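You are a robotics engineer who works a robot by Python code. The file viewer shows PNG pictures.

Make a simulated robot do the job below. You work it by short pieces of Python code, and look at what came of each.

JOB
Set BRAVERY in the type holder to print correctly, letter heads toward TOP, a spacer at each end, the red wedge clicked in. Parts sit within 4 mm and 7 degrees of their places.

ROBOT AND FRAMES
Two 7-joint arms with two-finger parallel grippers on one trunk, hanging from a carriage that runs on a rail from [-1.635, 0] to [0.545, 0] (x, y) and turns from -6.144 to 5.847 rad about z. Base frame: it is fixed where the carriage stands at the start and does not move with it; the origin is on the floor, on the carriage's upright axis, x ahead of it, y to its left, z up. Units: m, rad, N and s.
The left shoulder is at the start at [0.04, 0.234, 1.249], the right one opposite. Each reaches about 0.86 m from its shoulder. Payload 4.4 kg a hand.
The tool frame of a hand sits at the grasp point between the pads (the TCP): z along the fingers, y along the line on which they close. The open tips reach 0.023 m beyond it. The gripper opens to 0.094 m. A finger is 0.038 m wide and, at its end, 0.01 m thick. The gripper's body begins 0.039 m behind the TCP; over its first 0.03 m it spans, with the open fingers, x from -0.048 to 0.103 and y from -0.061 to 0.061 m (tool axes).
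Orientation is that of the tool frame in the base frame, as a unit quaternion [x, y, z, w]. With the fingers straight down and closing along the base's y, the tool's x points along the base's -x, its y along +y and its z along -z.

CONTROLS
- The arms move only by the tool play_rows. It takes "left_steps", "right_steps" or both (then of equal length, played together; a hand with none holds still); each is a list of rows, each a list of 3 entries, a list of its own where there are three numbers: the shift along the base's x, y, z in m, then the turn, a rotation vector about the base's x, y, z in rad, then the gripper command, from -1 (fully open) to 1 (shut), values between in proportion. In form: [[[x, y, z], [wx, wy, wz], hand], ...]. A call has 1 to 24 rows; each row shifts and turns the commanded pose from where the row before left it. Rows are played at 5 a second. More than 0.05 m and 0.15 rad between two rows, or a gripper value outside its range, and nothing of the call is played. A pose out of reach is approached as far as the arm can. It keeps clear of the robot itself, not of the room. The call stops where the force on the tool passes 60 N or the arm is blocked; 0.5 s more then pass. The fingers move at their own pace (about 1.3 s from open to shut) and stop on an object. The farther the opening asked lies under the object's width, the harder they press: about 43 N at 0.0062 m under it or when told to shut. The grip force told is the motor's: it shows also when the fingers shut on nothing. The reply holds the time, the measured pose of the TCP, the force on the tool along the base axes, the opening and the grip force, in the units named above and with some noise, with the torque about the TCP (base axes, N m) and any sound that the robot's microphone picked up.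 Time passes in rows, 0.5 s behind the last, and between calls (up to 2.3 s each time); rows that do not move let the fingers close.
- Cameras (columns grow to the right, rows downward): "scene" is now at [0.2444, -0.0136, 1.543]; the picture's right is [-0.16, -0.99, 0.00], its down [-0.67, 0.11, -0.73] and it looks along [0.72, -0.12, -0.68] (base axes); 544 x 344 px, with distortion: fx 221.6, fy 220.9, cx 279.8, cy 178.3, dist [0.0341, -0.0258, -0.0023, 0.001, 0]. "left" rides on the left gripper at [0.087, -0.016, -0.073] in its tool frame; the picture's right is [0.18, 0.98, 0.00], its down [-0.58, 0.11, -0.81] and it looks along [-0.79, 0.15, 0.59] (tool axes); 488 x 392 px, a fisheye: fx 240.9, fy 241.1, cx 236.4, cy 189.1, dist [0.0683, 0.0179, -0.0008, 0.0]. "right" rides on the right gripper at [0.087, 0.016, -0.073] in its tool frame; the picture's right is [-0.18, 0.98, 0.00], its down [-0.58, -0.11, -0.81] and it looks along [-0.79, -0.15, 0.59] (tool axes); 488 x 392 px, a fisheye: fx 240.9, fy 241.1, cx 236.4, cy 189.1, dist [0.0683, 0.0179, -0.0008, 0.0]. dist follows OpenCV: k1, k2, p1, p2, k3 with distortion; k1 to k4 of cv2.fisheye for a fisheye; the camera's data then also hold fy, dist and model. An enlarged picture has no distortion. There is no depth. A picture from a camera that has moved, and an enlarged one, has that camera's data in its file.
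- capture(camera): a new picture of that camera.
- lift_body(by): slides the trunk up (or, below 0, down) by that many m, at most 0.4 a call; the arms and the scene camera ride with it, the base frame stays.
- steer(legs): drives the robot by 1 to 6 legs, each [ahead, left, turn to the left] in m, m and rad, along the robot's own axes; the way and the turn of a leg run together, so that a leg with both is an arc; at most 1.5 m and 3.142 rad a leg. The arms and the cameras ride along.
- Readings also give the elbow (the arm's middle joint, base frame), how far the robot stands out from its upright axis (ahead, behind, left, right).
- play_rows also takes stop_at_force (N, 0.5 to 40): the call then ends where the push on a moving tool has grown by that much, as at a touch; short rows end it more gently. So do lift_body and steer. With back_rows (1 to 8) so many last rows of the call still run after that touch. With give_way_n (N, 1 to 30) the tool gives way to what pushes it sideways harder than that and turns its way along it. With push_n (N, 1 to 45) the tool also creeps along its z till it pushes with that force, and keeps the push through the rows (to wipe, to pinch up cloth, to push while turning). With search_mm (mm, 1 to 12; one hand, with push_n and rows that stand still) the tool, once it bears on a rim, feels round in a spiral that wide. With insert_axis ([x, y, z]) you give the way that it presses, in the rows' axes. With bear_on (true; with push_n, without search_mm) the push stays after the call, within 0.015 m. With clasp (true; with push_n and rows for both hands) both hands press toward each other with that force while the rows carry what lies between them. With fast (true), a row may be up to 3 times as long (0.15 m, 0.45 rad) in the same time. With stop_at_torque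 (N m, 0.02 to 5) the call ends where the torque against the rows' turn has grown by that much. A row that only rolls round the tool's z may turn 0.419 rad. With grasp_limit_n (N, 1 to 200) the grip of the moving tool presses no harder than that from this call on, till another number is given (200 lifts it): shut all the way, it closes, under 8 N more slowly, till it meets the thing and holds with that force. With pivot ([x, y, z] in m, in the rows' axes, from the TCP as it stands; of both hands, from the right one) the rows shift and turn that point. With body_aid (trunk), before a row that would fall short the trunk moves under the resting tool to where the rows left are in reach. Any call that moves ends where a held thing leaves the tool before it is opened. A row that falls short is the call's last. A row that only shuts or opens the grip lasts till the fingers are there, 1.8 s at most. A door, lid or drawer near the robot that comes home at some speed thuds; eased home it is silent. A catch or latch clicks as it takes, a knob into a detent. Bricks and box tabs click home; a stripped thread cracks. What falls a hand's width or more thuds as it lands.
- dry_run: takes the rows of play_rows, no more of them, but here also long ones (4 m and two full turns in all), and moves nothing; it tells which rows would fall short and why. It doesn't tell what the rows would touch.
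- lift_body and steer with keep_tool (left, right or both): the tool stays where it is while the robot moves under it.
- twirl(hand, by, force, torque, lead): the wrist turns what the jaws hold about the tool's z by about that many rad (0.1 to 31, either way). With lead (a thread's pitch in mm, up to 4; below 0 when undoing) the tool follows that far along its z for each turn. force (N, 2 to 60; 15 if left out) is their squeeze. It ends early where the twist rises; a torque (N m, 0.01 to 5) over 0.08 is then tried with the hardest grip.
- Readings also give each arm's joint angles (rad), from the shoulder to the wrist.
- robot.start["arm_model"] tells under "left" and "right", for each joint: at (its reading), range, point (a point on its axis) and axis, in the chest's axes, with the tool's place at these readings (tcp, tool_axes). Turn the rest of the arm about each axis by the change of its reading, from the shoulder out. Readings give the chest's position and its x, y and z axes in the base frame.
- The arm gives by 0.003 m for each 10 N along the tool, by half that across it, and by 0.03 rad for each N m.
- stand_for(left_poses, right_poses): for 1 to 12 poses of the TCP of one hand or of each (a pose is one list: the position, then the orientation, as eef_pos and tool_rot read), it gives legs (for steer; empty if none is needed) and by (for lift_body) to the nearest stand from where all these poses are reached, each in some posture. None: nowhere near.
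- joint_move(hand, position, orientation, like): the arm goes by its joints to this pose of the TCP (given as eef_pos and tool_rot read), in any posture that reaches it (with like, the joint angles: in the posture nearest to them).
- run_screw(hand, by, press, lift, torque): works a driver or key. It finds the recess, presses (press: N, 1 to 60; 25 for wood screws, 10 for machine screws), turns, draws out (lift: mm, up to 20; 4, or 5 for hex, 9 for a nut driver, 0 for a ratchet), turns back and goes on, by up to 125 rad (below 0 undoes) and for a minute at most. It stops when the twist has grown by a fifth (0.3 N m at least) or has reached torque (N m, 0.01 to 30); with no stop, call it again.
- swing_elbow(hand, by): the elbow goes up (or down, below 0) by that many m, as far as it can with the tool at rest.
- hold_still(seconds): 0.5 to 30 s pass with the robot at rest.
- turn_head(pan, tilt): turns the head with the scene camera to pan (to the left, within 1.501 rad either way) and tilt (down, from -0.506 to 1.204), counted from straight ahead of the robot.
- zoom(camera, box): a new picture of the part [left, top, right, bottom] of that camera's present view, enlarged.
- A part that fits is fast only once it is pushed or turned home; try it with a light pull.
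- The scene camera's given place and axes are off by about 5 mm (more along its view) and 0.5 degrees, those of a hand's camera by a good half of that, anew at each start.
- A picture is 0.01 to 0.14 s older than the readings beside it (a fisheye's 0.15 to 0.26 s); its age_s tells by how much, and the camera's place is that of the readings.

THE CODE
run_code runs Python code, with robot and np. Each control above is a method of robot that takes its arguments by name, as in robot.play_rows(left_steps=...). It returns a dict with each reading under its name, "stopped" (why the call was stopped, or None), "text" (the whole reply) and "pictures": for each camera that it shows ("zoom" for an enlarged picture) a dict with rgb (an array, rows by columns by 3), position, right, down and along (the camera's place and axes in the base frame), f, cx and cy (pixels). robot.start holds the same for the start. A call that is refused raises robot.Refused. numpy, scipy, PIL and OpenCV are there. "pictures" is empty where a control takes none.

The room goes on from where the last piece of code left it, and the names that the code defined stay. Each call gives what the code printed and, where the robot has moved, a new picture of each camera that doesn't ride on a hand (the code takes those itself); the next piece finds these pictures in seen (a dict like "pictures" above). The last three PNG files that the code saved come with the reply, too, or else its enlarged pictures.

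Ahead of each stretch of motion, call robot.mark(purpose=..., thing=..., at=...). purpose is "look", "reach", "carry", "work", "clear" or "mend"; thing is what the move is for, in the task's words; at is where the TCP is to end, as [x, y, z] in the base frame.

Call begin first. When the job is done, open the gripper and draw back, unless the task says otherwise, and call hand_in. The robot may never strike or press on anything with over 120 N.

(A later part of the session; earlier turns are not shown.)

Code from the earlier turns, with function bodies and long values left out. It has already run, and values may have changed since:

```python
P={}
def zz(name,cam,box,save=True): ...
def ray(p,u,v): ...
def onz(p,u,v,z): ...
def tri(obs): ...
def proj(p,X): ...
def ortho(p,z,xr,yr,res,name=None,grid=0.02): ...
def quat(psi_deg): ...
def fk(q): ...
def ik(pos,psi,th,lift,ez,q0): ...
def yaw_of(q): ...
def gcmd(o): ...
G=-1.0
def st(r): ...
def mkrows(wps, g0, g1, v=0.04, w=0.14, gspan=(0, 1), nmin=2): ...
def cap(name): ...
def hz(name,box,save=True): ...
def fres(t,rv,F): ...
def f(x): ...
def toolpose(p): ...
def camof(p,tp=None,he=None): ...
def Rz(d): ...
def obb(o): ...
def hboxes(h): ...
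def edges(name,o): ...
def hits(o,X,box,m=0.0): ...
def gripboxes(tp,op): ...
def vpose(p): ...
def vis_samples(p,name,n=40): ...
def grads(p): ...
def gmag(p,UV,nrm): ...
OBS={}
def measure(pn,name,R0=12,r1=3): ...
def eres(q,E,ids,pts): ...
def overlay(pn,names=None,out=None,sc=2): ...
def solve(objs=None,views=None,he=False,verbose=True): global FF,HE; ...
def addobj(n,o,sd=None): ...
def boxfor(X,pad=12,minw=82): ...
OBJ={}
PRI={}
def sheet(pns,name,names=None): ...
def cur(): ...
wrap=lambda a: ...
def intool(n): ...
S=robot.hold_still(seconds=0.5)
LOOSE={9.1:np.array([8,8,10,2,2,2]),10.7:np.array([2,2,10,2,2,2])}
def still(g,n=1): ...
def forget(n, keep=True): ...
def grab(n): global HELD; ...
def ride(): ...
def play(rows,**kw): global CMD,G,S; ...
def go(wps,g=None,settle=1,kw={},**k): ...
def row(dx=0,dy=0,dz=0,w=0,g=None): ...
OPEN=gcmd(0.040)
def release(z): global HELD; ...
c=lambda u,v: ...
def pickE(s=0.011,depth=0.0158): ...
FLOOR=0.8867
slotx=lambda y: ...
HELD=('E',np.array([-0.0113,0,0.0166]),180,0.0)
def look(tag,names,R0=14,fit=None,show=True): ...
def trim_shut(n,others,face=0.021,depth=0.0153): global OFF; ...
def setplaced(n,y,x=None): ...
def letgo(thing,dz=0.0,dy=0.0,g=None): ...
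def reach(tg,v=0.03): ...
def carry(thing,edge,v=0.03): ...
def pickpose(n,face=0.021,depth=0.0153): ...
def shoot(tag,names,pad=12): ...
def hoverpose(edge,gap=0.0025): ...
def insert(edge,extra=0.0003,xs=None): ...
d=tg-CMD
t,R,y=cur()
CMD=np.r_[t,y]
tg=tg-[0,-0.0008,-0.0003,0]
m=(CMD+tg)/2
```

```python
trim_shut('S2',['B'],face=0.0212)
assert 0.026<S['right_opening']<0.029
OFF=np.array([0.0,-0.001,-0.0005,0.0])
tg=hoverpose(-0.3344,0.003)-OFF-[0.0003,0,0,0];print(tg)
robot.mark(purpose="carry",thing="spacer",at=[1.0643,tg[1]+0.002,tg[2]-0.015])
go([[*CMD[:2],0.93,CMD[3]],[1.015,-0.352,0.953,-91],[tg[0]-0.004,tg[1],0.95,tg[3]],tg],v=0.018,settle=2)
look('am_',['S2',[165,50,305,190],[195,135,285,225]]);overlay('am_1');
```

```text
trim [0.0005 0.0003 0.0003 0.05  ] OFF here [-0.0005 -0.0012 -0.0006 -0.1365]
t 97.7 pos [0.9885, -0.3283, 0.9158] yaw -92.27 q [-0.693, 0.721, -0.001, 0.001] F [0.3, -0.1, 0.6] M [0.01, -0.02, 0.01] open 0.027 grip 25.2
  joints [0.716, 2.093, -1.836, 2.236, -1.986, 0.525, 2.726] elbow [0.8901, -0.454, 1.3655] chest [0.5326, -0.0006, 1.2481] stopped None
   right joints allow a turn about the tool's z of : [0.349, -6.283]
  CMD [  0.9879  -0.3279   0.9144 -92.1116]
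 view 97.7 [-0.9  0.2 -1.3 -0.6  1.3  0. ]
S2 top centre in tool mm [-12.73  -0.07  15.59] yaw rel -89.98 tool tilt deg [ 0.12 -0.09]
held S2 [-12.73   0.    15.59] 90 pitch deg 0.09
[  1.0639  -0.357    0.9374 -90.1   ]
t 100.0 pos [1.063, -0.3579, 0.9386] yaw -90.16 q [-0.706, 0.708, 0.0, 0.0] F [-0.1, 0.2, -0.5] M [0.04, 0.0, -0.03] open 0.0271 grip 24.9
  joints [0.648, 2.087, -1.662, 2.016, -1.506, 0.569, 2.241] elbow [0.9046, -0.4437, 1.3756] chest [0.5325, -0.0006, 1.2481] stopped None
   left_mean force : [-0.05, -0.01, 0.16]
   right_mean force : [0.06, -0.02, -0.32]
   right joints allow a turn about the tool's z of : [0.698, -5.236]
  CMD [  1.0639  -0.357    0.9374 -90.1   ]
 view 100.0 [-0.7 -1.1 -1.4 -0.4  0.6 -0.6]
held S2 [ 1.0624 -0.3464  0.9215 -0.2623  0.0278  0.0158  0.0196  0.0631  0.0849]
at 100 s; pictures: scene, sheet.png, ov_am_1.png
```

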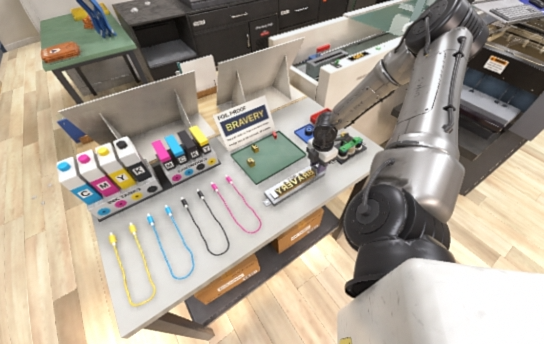

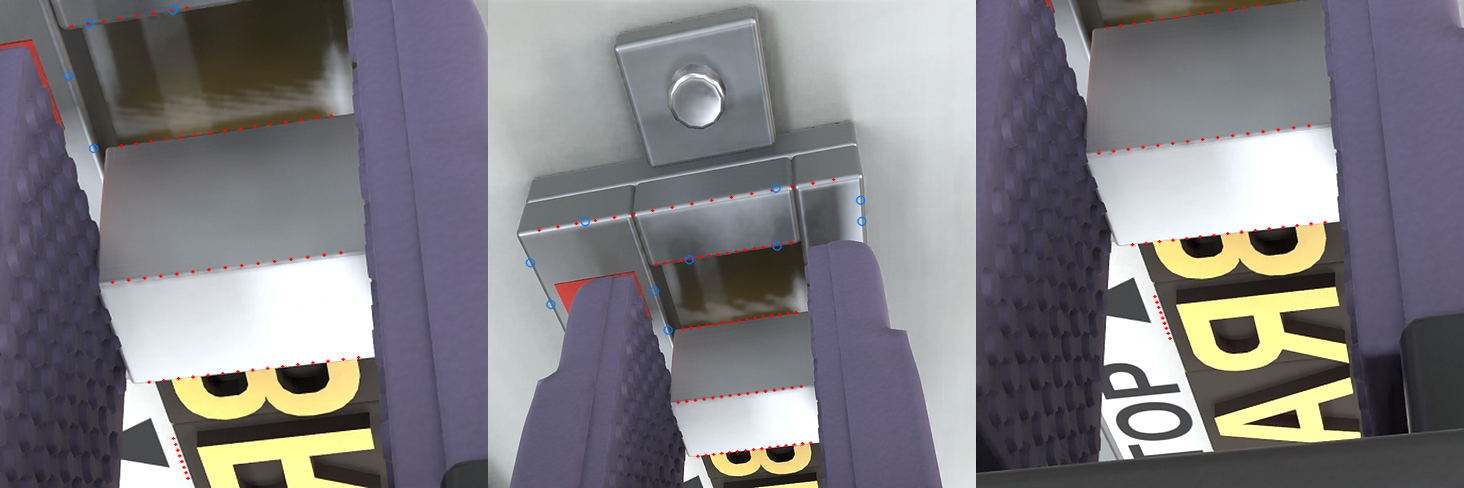

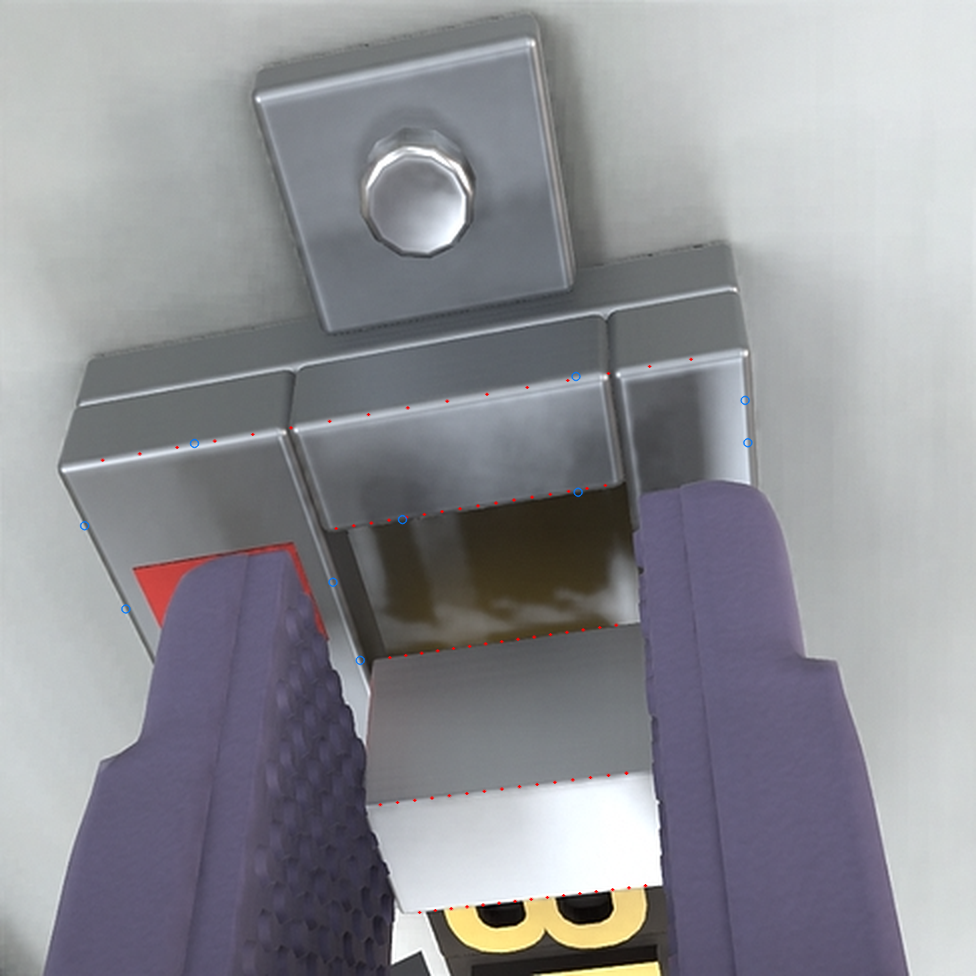

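```python
play([row(0.0013,0.001,-0.0015),row(dz=-0.0018),row(dz=-0.0018),row(dz=-0.002),row(dz=-0.0035),row(0,0.001,-0.0035),row(0,0.0022,-0.001)]+still(G,2),stop_at_force=8)
if S['stopped']: t,R,y=cur();CMD=np.r_[t,y]
look('an_',['S2',[165,50,305,190],[195,135,285,225]]);
ortho(camof(P['an_1'],vpose(P['an_1'])),OBJ['H'][2],(1.03,1.11),(-0.40,-0.33),0.00008,'o3',0.01);
```

```text
t 102.0 pos [1.0649, -0.3555, 0.9238] yaw -90.16 q [-0.706, 0.708, 0.0, -0.001] F [-0.8, -1.7, -0.2] M [-0.01, -0.01, 0.07] open 0.0271 grip 25.7
  joints [0.661, 2.047, -1.684, 1.998, -1.55, 0.56, 2.283] elbow [0.9147, -0.4403, 1.3579] chest [0.5347, -0.0009, 1.2497] stopped None
   left_mean force : [-0.19, 0.24, 0.09]
   right_mean force : [-0.61, -1.27, -0.67]
   right joints allow a turn about the tool's z of : [0.698, -5.236]
  CMD [  1.0652  -0.3528   0.9223 -90.1   ]
 view 102.0 [-0.5 -0.9 -0.9 -0.3  0.3 -0.3]
held S2 [ 1.0643 -0.3427  0.9069 -0.2093  0.0278  0.0158  0.0196 -0.0024  0.0956]
at 102 s; pictures: scene, sheet.png, o3.png
```

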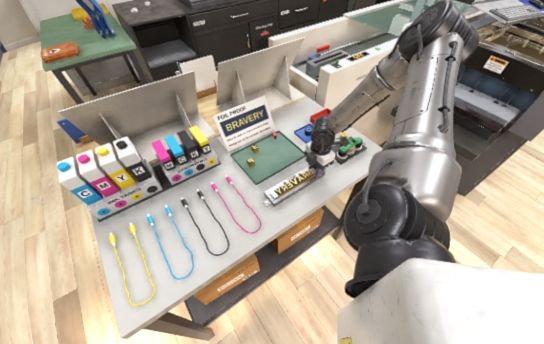

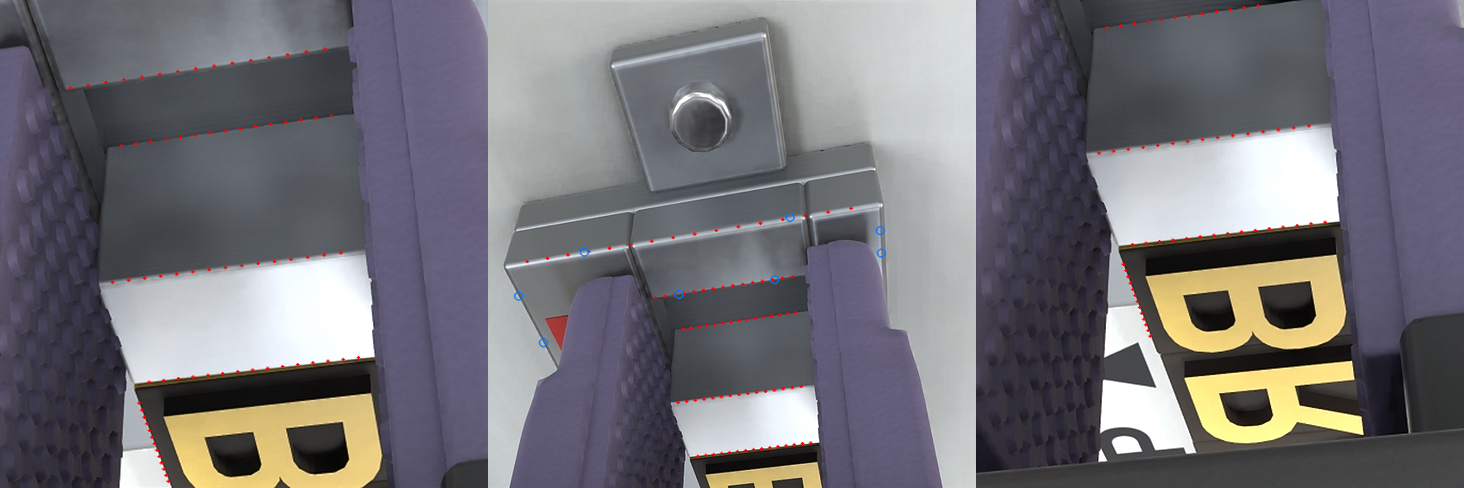

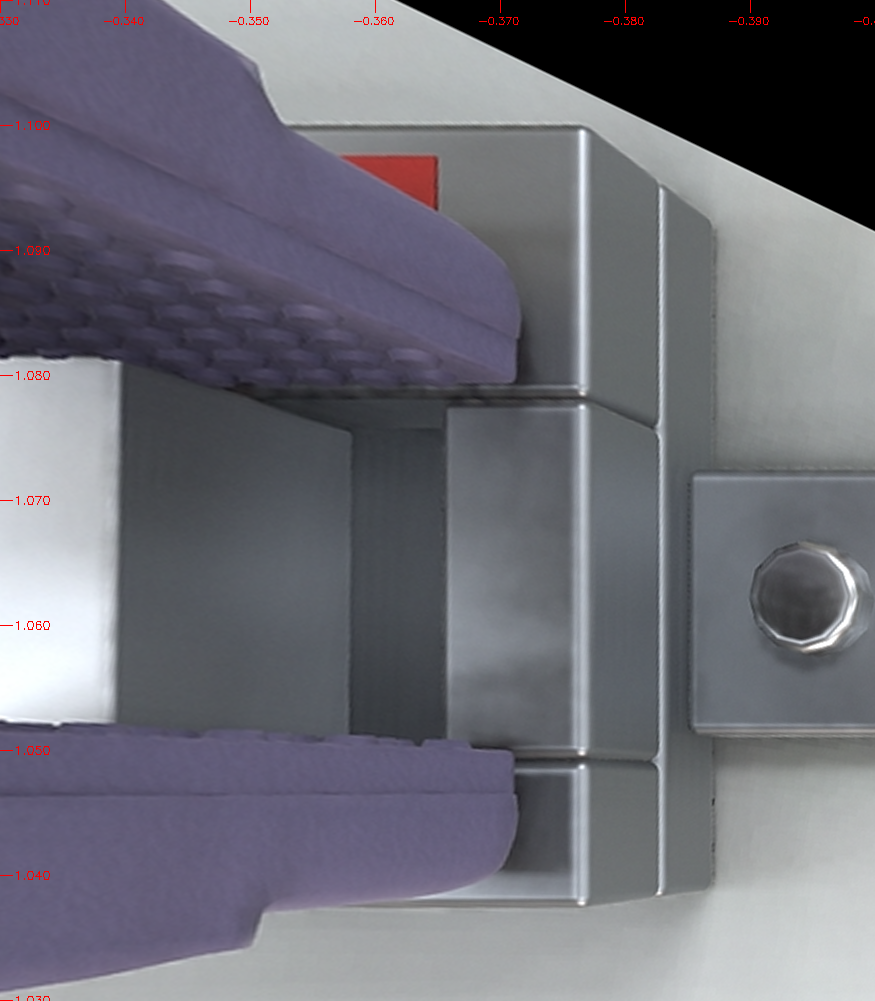

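```python
OBJ['W'][6]=0.0207;PRI['W'][0][6]=0.0207
tg=pickpose('W',0.0197,0.0153);print(tg)
t,R,y=cur();d=tg-np.r_[t,y];dr=robot.dry_run(right_steps=[row(dz=0.035),row(d[0],d[1],0,np.radians(d[3])),row(dz=d[2]-0.035)])['text'];print(dr);assert 'every row' in dr
letgo("spacer");setplaced('S2',-0.3426,1.0641)
t,R,y=cur();CMD=np.r_[t,y]
tg=tg-[-0.001,-0.0003,-0.0005,0]
robot.mark(purpose="reach",thing="red wedge",at=tg[:3].tolist())
reach(tg,0.035)
look('ao_',['W','F'],R0=25);solve(objs=['W'],views=[S['clock']]);intool('W');overlay('ao_W');zz('ao_s','scene',[255,160,335,210]);
```

```text
[   1.3208   -0.3595    0.9189 -105.6706]
every row is in reach
t 102.9 pos [1.0647, -0.354, 0.9234] yaw -90.16 q [-0.706, 0.708, 0.0, -0.001] F [0.1, -0.2, 0.2] M [-0.02, 0.03, 0.03] open 0.0399 grip 0.1
  joints [0.661, 2.046, -1.682, 1.997, -1.55, 0.562, 2.285] elbow [0.9147, -0.4403, 1.3579] chest [0.5348, -0.0007, 1.2497] stopped None
   left_mean force : [-0.13, 0.08, 0.09]
   right_mean force : [-0.52, -1.29, -0.29]
   right joints allow a turn about the tool's z of : [0.698, -5.236]
  CMD [  1.0652  -0.3528   0.9223 -90.1   ]
t 105.6 pos [1.3222, -0.3594, 0.9179] yaw -105.37 q [-0.606, 0.795, -0.003, -0.001] F [-0.2, -0.4, 0.2] M [0.0, -0.02, -0.01] open 0.0399 grip 0.0
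  joints [0.745, 1.506, -1.295, 0.915, -1.258, 1.114, 1.962] elbow [1.0226, -0.3663, 1.2173] chest [0.5334, 0.0001, 1.2487] stopped None
   left_mean force : [-0.15, -0.06, -0.04]
   right_mean force : [-0.11, -0.26, 0.18]
   right joints allow a turn about the tool's z of : [1.047, -4.887]
  CMD [   1.3218   -0.3592    0.9194 -105.6706]
 view 105.6 [-0.3 -1.2 -0.3 -0.3  0.  -0.1]
W [  1.3245  -0.3463   0.9036 -15.6028   0.027    0.0119   0.0207] sd [0.03 0.03 0.04 0.14] n 56 med 0.13 out 0
 view 105.6 [-0.3 -1.1 -0.3 -0.2 -0.1  0. ]
W top centre in tool mm [-14.01   2.14  13.61] yaw rel -89.79 tool tilt deg [ 0.06 -0.35]
at 106 s; pictures: scene, sheet.png, ov_ao_W.png, ao_s.png
```

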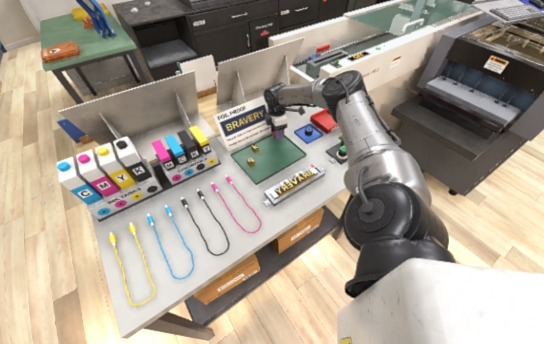

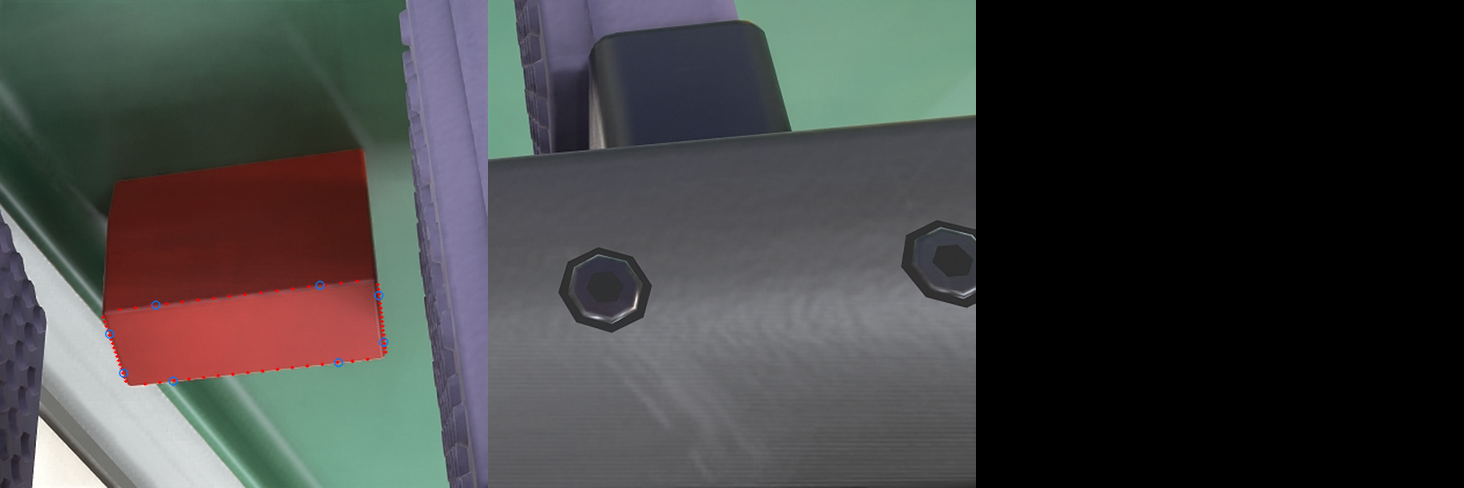

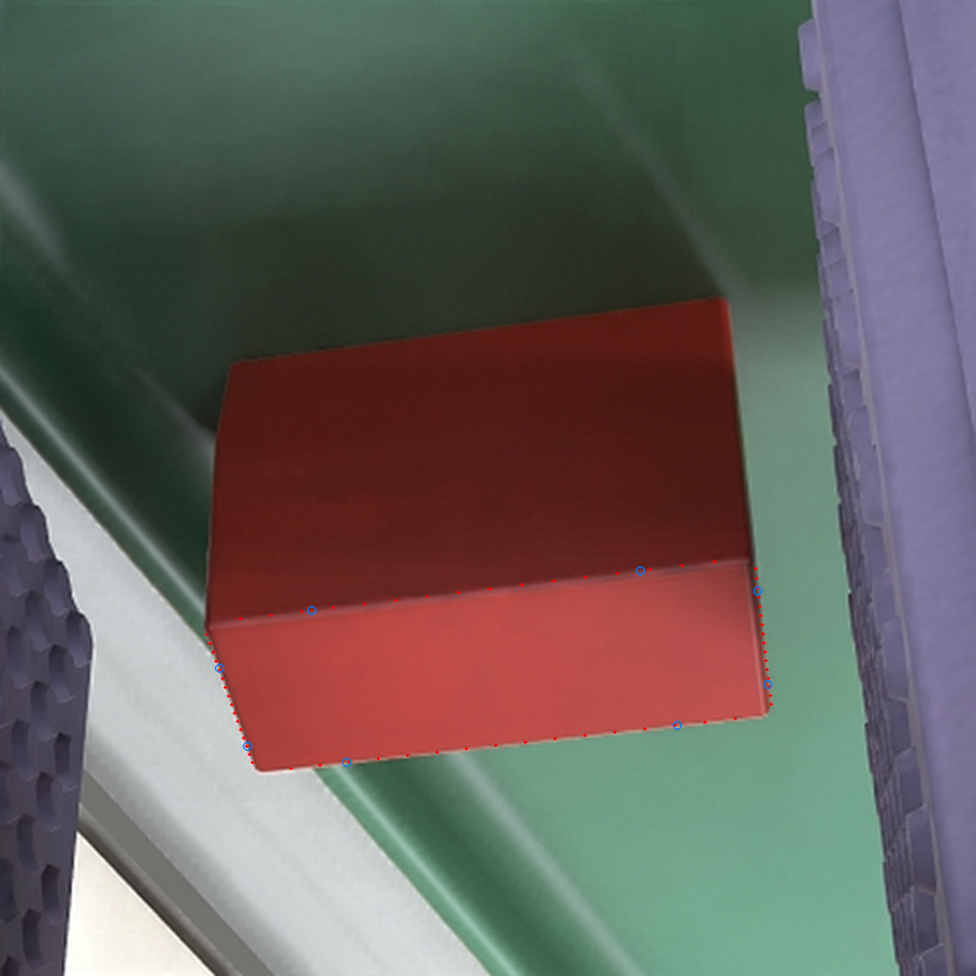

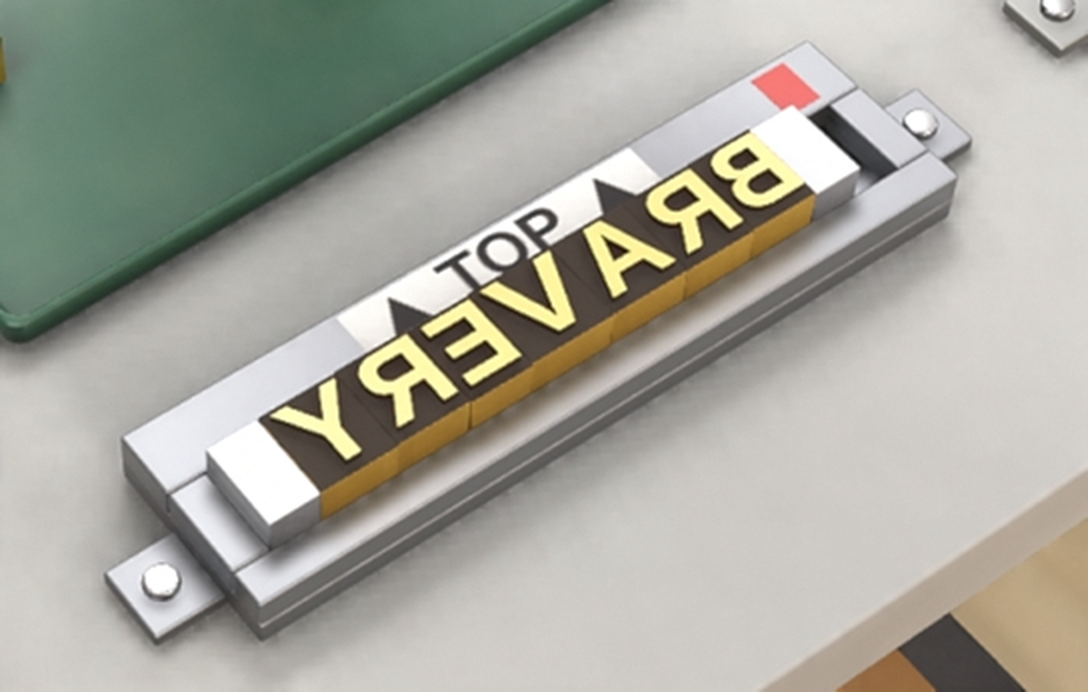

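```python
t,R,y=cur();d=pickpose('W',0.0195,0.015)-np.r_[t,y];d[3]=wrap(d[3]);print(d)
play([row(*d[:3],np.radians(d[3]))]+still(1.0,2),grasp_limit_n=40)
look('ap_',['W'],show=False);intool('W');grab('W');forget('W');overlay('ap_W')
assert 0.023<S['right_opening']<0.028
t,R,y=cur();CMD=np.r_[t,y];l=HELD[1]
tg=np.array([1.0636,-0.3585+l[0],0.9095+0.0207+l[2],-90.1]);print(tg)
robot.mark(purpose="carry",thing="red wedge",at=tg[:3].tolist())
a=CMD+0.2*(tg-CMD);b=CMD+0.93*(tg-CMD)
go([[*CMD[:2],0.943,CMD[3]],[a[0],a[1],0.966,a[3]],[b[0],tg[1],0.962,b[3]],tg],v=0.03,settle=2)
look('aq_',['W',[165,50,305,190],[195,135,285,225]]);overlay('aq_1');
```

```text
[-0.002   0.0009  0.0013 -0.2071]
t 106.9 pos [1.3199, -0.3596, 0.9187] yaw -105.94 q [-0.602, 0.798, -0.004, -0.001] F [0.7, -0.3, 0.3] M [-0.02, 0.0, 0.04] open 0.0255 grip 42.3
  joints [0.744, 1.515, -1.295, 0.93, -1.26, 1.11, 1.981] elbow [1.0225, -0.3678, 1.2189] chest [0.5334, 0.0001, 1.2487] stopped None
   left_mean force : [-0.13, -0.12, -0.31]
   right_mean force : [0.01, 0.0, 0.45]
   right joints allow a turn about the tool's z of : [0.873, -4.887]
  CMD [   1.3198   -0.3583    0.9207 -105.8777]
 view 106.9 [-0.1 -0.3 -0.3 -0.1  0.1 -0. ]
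W top centre in tool mm [-13.64  -0.16  14.86] yaw rel -90.30 tool tilt deg [ 0.09 -0.39]
held W [-13.64   0.    14.86] 90 pitch deg 0.35
[  1.0636  -0.3721   0.9451 -90.1   ]
t 109.9 pos [1.0624, -0.3706, 0.9465] yaw -90.00 q [-0.707, 0.707, 0.002, 0.0] F [-0.5, -0.9, -0.4] M [-0.03, -0.04, -0.01] open 0.0255 grip 42.9
  joints [0.686, 2.115, -1.681, 2.0, -1.452, 0.595, 2.161] elbow [0.8915, -0.4478, 1.3751] chest [0.5334, 0.0001, 1.249] stopped None
   left_mean force : [0.37, 0.02, -0.01]
   right_mean force : [0.29, 0.03, -0.36]
   right joints allow a turn about the tool's z of : [0.873, -5.061]
  CMD [  1.0636  -0.3721   0.9451 -90.1   ]
 view 109.9 [-0.1 -0.6 -0.9 -0.7 -0.3  0.1]
held W [ 1.0632 -0.3572  0.9309 -0.092   0.027   0.0119  0.0207  0.4898  0.1806]
at 110 s; pictures: scene, ov_ap_W.png, sheet.png, ov_aq_1.png
```

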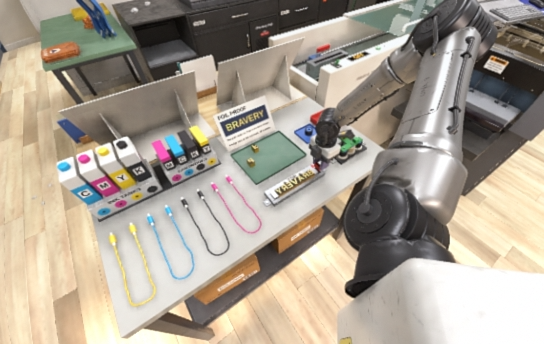

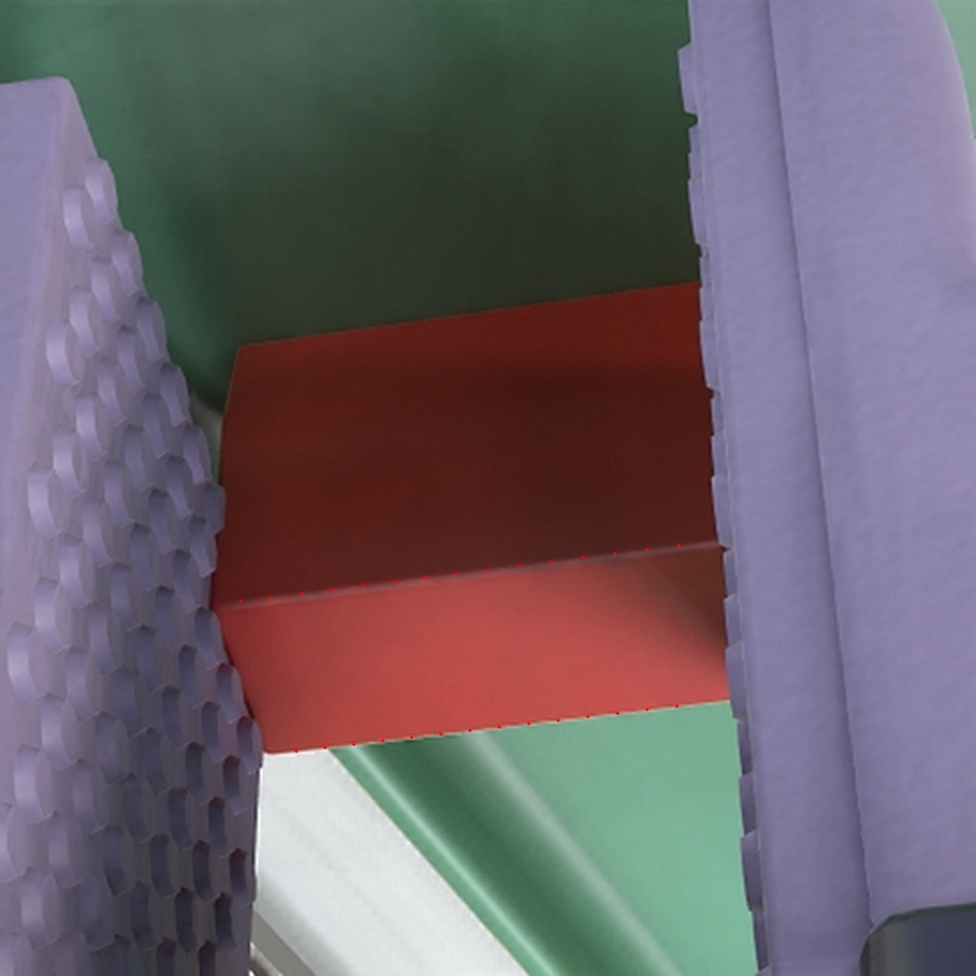

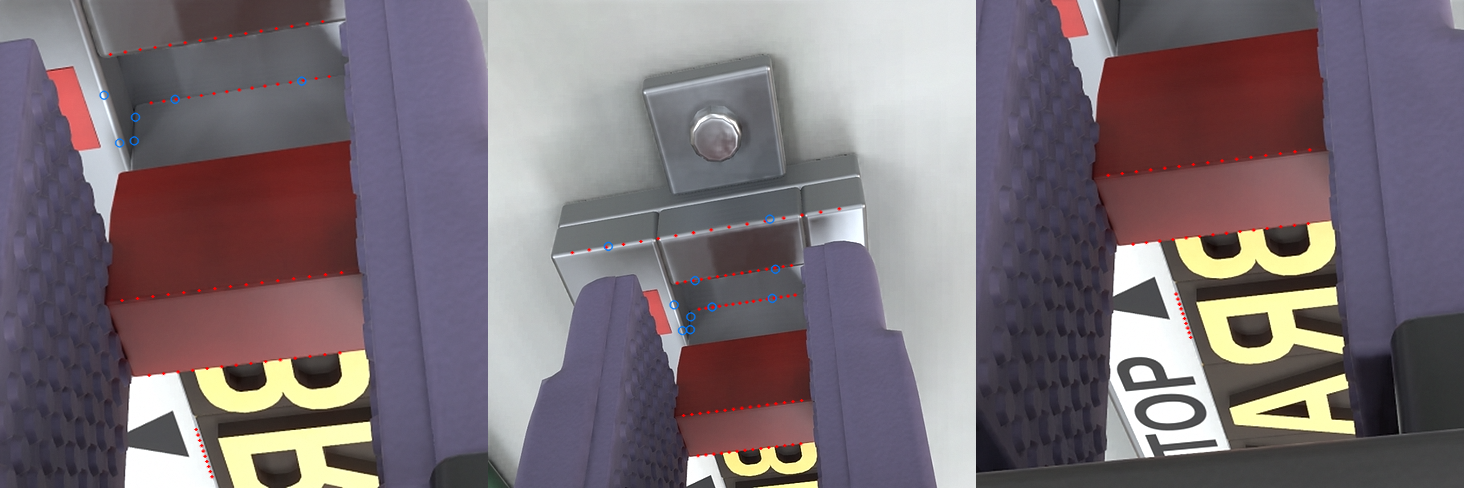

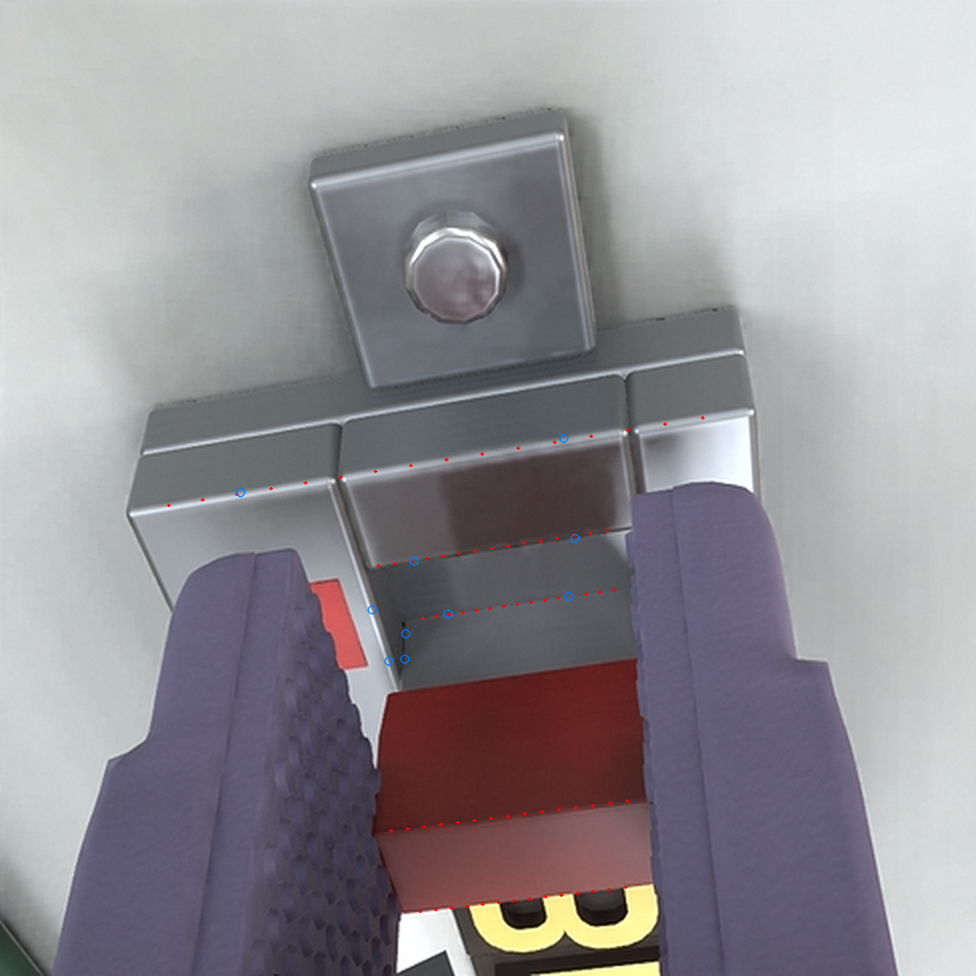

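```python
robot.mark(purpose="work",thing="red wedge",at=[1.0637,-0.3725,0.9222])
play([row(0.0003,-0.0016,-0.003),row(dz=-0.004),row(dz=-0.004),row(dz=-0.003),row(dz=-0.003),row(dz=-0.003),row(dz=-0.003),row(dz=-0.002),row(dz=-0.002),row(dz=-0.0015)]+still(G,2),stop_at_force=20)
print([l for l in S['text'].split('\n') if not l.startswith('left')])
if S['stopped']: t,R,y=cur();CMD=np.r_[t,y]
LOOSE[S['clock']]=np.array([2,2,2,2,2,2])
look('ar_',['W',[165,50,305,190],[195,135,285,225]]);overlay('ar_1');
```

```text
t 112.5 pos [1.0654, -0.3712, 0.9236] yaw -90.00 q [-0.707, 0.707, 0.002, 0.001] F [-2.8, 3.6, 15.4] M [0.05, 0.05, 0.03] open 0.0255 grip 42.9
  joints [0.674, 2.059, -1.723, 1.963, -1.478, 0.539, 2.182] elbow [0.9069, -0.4441, 1.3589] chest [0.5328, 0.0005, 1.2478] stopped None
   left_mean force : [0.38, 0.17, 0.06]
   right_mean force : [-2.61, 3.23, 15.02]
   right joints allow a turn about the tool's z of : [3.142, -5.061]
   heard : snap
  CMD [  1.0639  -0.3737   0.9166 -90.1   ]
['clock: 112.5', 'right_eef_pos: [1.0654, -0.3712, 0.9236]', 'right_tool_rot: [-0.707, 0.707, 0.002, 0.001]', 'right_contact_force: [-2.8, 3.6, 15.4]', 'right_mean force: [-2.61, 3.23, 15.02]', 'right_moment: [0.05, 0.05, 0.03]', 'right_opening: 0.0255', 'right_grip_force: 42.9', 'right_joint angles: [0.674, 2.059, -1.723, 1.963, -1.478, 0.539, 2.182]', 'right_elbow: [0.9069, -0.4441, 1.3589]', "right joints allow a turn about the tool's z of: [3.142, -5.061]", 'trunk travel left (down, up): [-0.386, 0.384]', 'robot x, y, heading: [0.5334, -0.0021, 0.797]', 'stands out: [0.629, 0.129, 0.39, 0.713]', 'chest position: [0.5328, 0.0005, 1.2478]', 'chest axes: [[0.6998, 0.7143, 0.0002], [-0.7143, 0.6998, -0.0005], [-0.0005, 0.0002, 1.0]]', 'head pan, tilt: [-1.421, 0.901]', 'heard: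 snap']
 view 112.5 [-0.7 -0.4 -2.  -1.4  0.4 -0.1]
held W [ 1.0642 -0.3583  0.9066 -0.0475  0.027   0.0119  0.0207  0.5319  0.156 ]
at 113 s; pictures: scene, sheet.png, ov_ar_1.png
```

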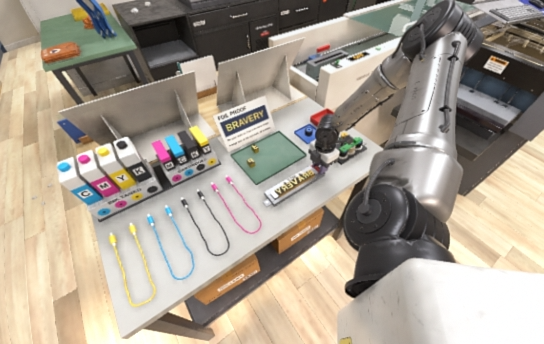

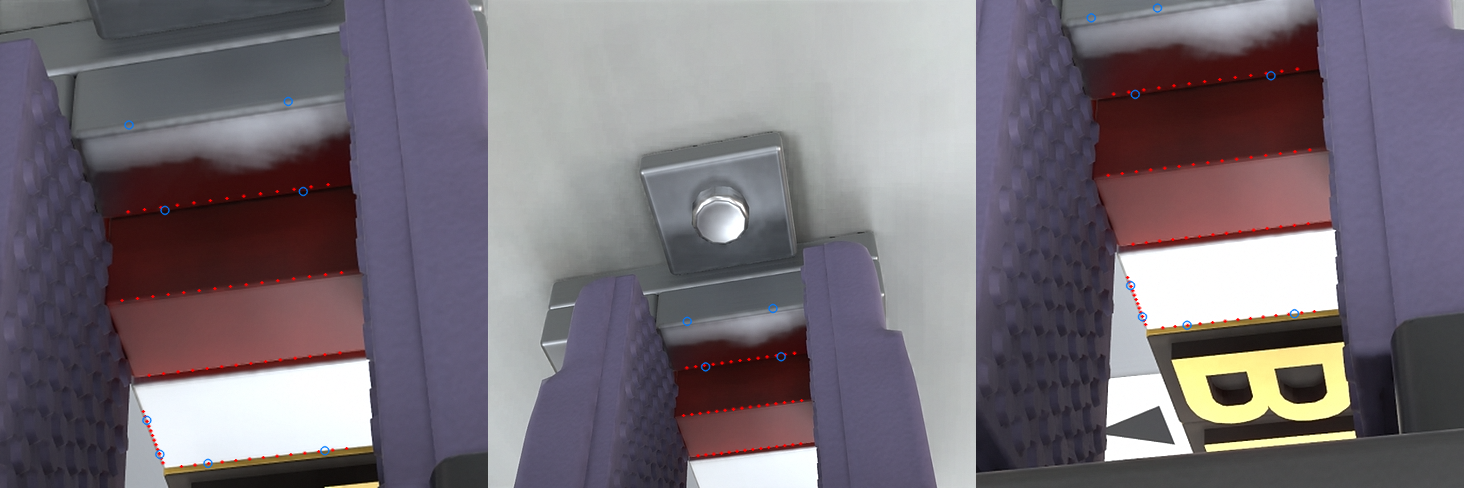

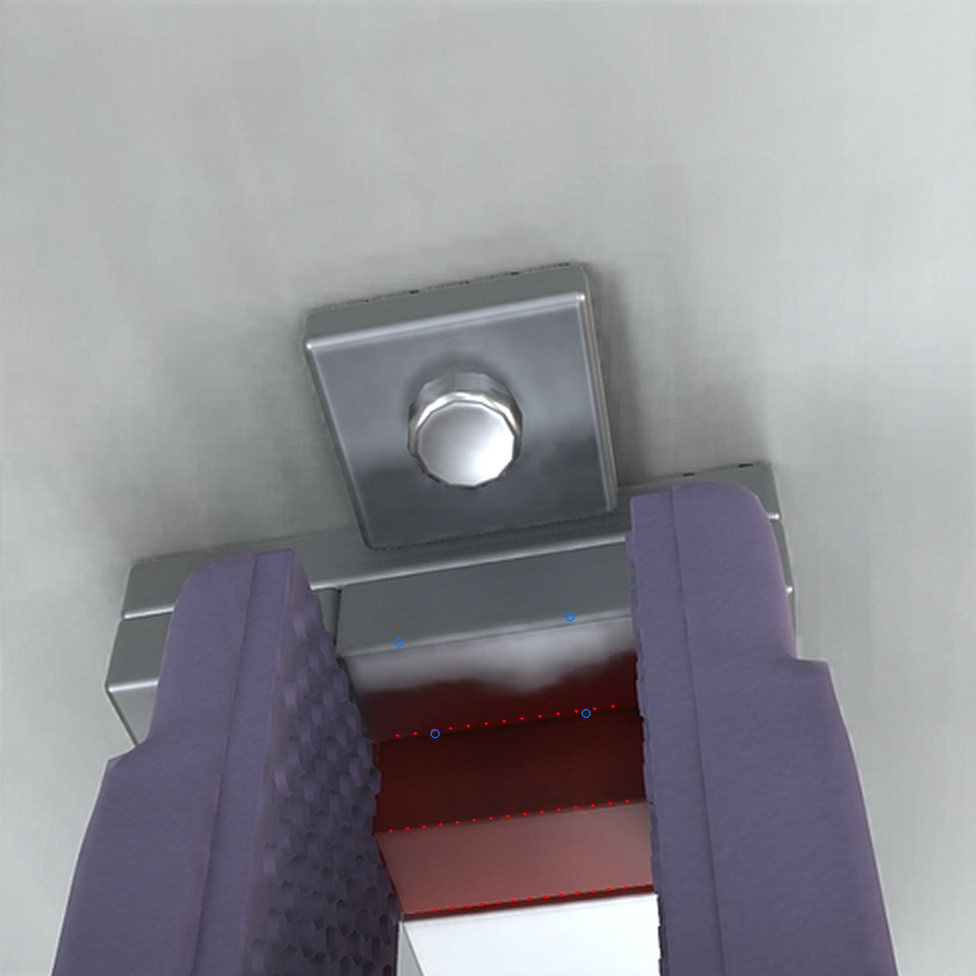

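```python
robot.mark(purpose="work",thing="red wedge",at=[1.0645,-0.372,0.9235])
play([row(-0.0003,0.0004,0.0035),row(dz=0.0025)]+still(G,3))
LOOSE[S['clock']]=np.array([2,2,2,2,2,2])
look('as_',['W',[165,50,305,190],[195,135,285,225]]);
```

```text
t 113.6 pos [1.0654, -0.3711, 0.9236] yaw -90.00 q [-0.707, 0.707, 0.001, 0.001] F [1.8, 0.8, -3.5] M [-0.03, -0.03, 0.0] open 0.0255 grip 42.8
  joints [0.672, 2.061, -1.719, 1.965, -1.482, 0.539, 2.185] elbow [0.907, -0.4432, 1.3621] chest [0.5324, 0.001, 1.2476] stopped None
   left_mean force : [-0.07, 0.25, -0.01]
   right_mean force : [2.09, 1.6, -2.93]
   right joints allow a turn about the tool's z of : [3.142, -5.061]
  CMD [  1.0636  -0.3733   0.9226 -90.1   ]
 view 113.6 [-0.8 -0.5 -2.  -1.4  0.5 -0.2]
held W [ 1.0641 -0.3582  0.9067 -0.0741  0.027   0.0119  0.0207  0.4273  0.0729]
at 114 s; pictures: scene, sheet.png
```

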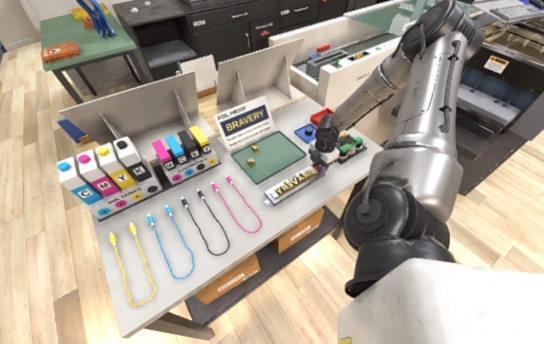

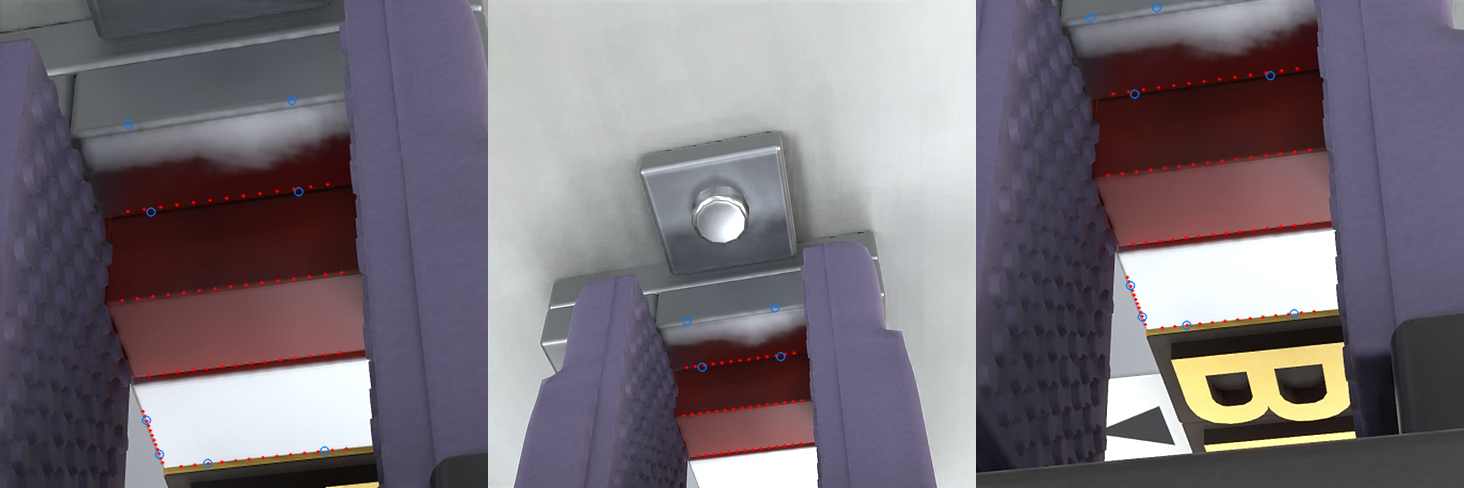

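```python
robot.mark(purpose="clear",thing="red wedge",at=[1.085,-0.385,1.05])
release(FLOOR)
rows=[row(g=OPEN)]+mkrows([[0.0005,0,0.03,0],[0.02,-0.012,0.127,0]],OPEN,-1.0,v=0.03,gspan=(0.3,1))+still(-1.0,1)
print(robot.dry_run(right_steps=rows)['text']);play(rows)
zz('fin0','scene',[255,160,335,210]);zz('fin1','scene',[140,90,370,235])
setplaced('W',-0.3585,1.064)
look('at_',['W',[170,0,290,120],[175,60,315,200]],fit=['W','S2','B'],show=False);hz('fin2',[135,10,335,210]);
```

```text
every row is in reach
t 116.4 pos [1.0819, -0.3834, 1.0515] yaw -90.16 q [-0.706, 0.708, -0.001, 0.001] F [0.2, 0.2, 0.3] M [-0.03, -0.01, 0.0] open 0.0942 grip 0.0
  joints [0.735, 2.306, -1.489, 1.998, -1.239, 0.852, 1.962] elbow [0.8363, -0.4513, 1.4182] chest [0.5329, 0.0004, 1.2486] stopped None
   right joints allow a turn about the tool's z of : [2.967, -5.061]
  CMD [  1.0836  -0.3853   1.0496 -90.1   ]
W [ 1.064  -0.3589  0.9073 -0.1184  0.027   0.0119  0.0207 -0.0039  0.0002] sd [0.05 0.12 0.19 0.28] n 24 med 0.28 out 0
S2 [ 1.0642 -0.3423  0.906  -0.2812  0.0278  0.0158  0.0196  0.0034  0.0136] sd [0.03 0.09 0.08 0.19] n 48 med 0.21 out 0
B [ 1.0646 -0.3231  0.9068 -0.6311  0.0279  0.0219  0.0204  0.0014  0.0152] sd [0.06 0.06 0.07 0.11] n 42 med 0.31 out 2
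 view 116.4 [-0.5 -1.   0.3 -2.1 -0.4 -0.7]
at 116 s; pictures: scene, fin0.png, fin1.png, fin2.png
```

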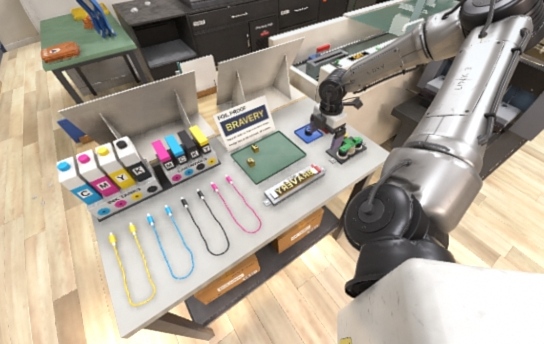

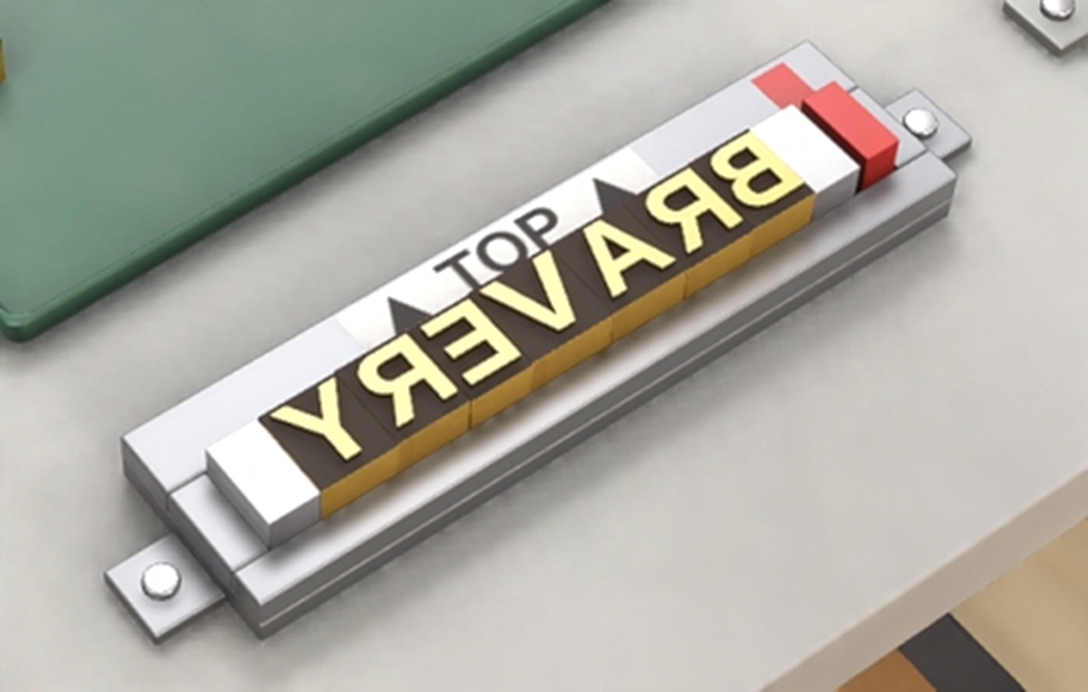

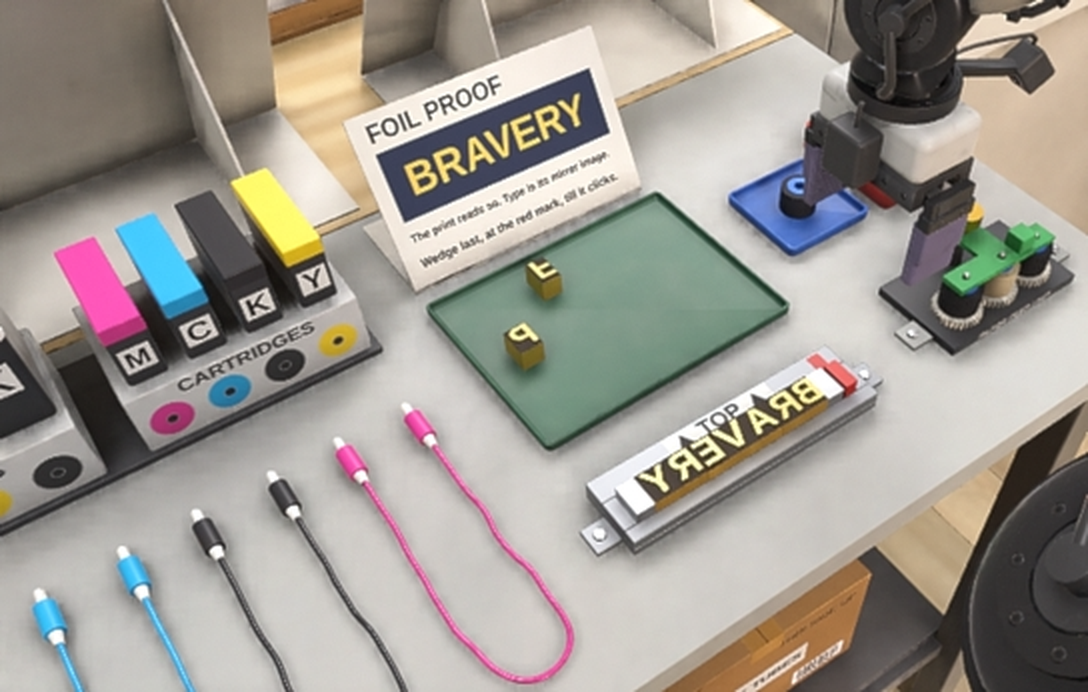

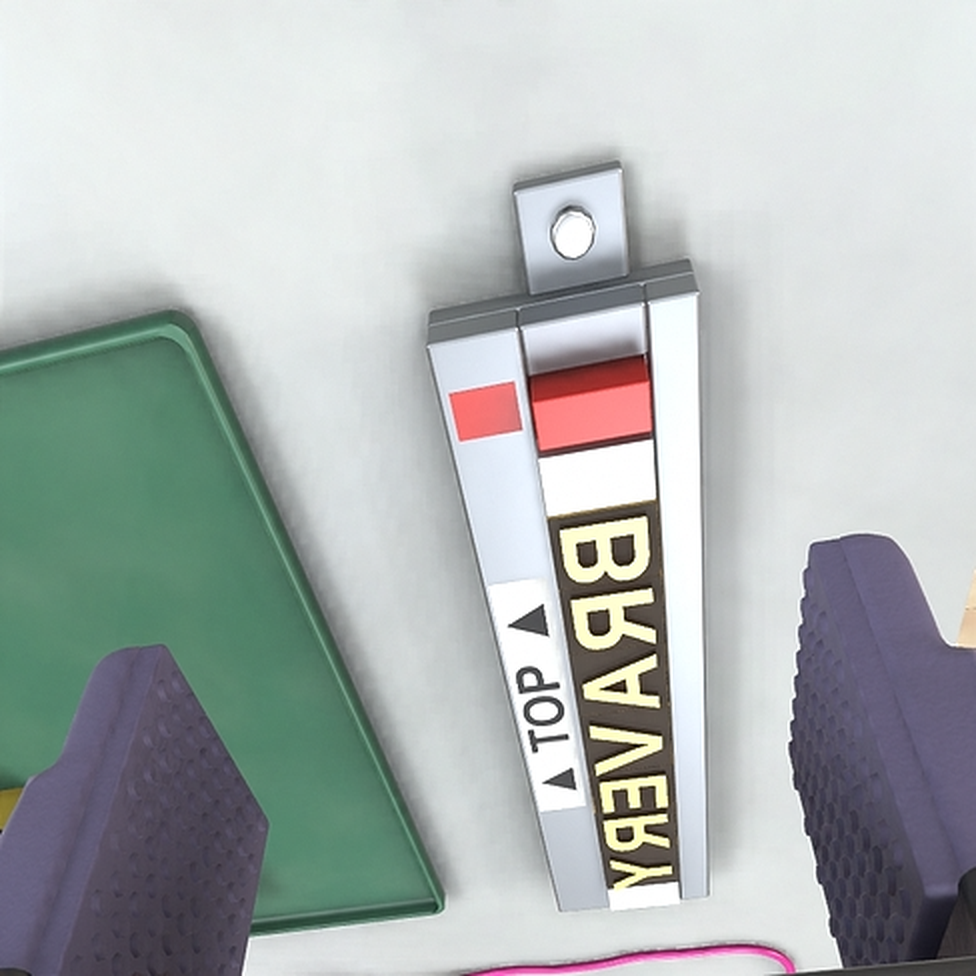

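Request:
hand_in()

```text
Handed in.
```

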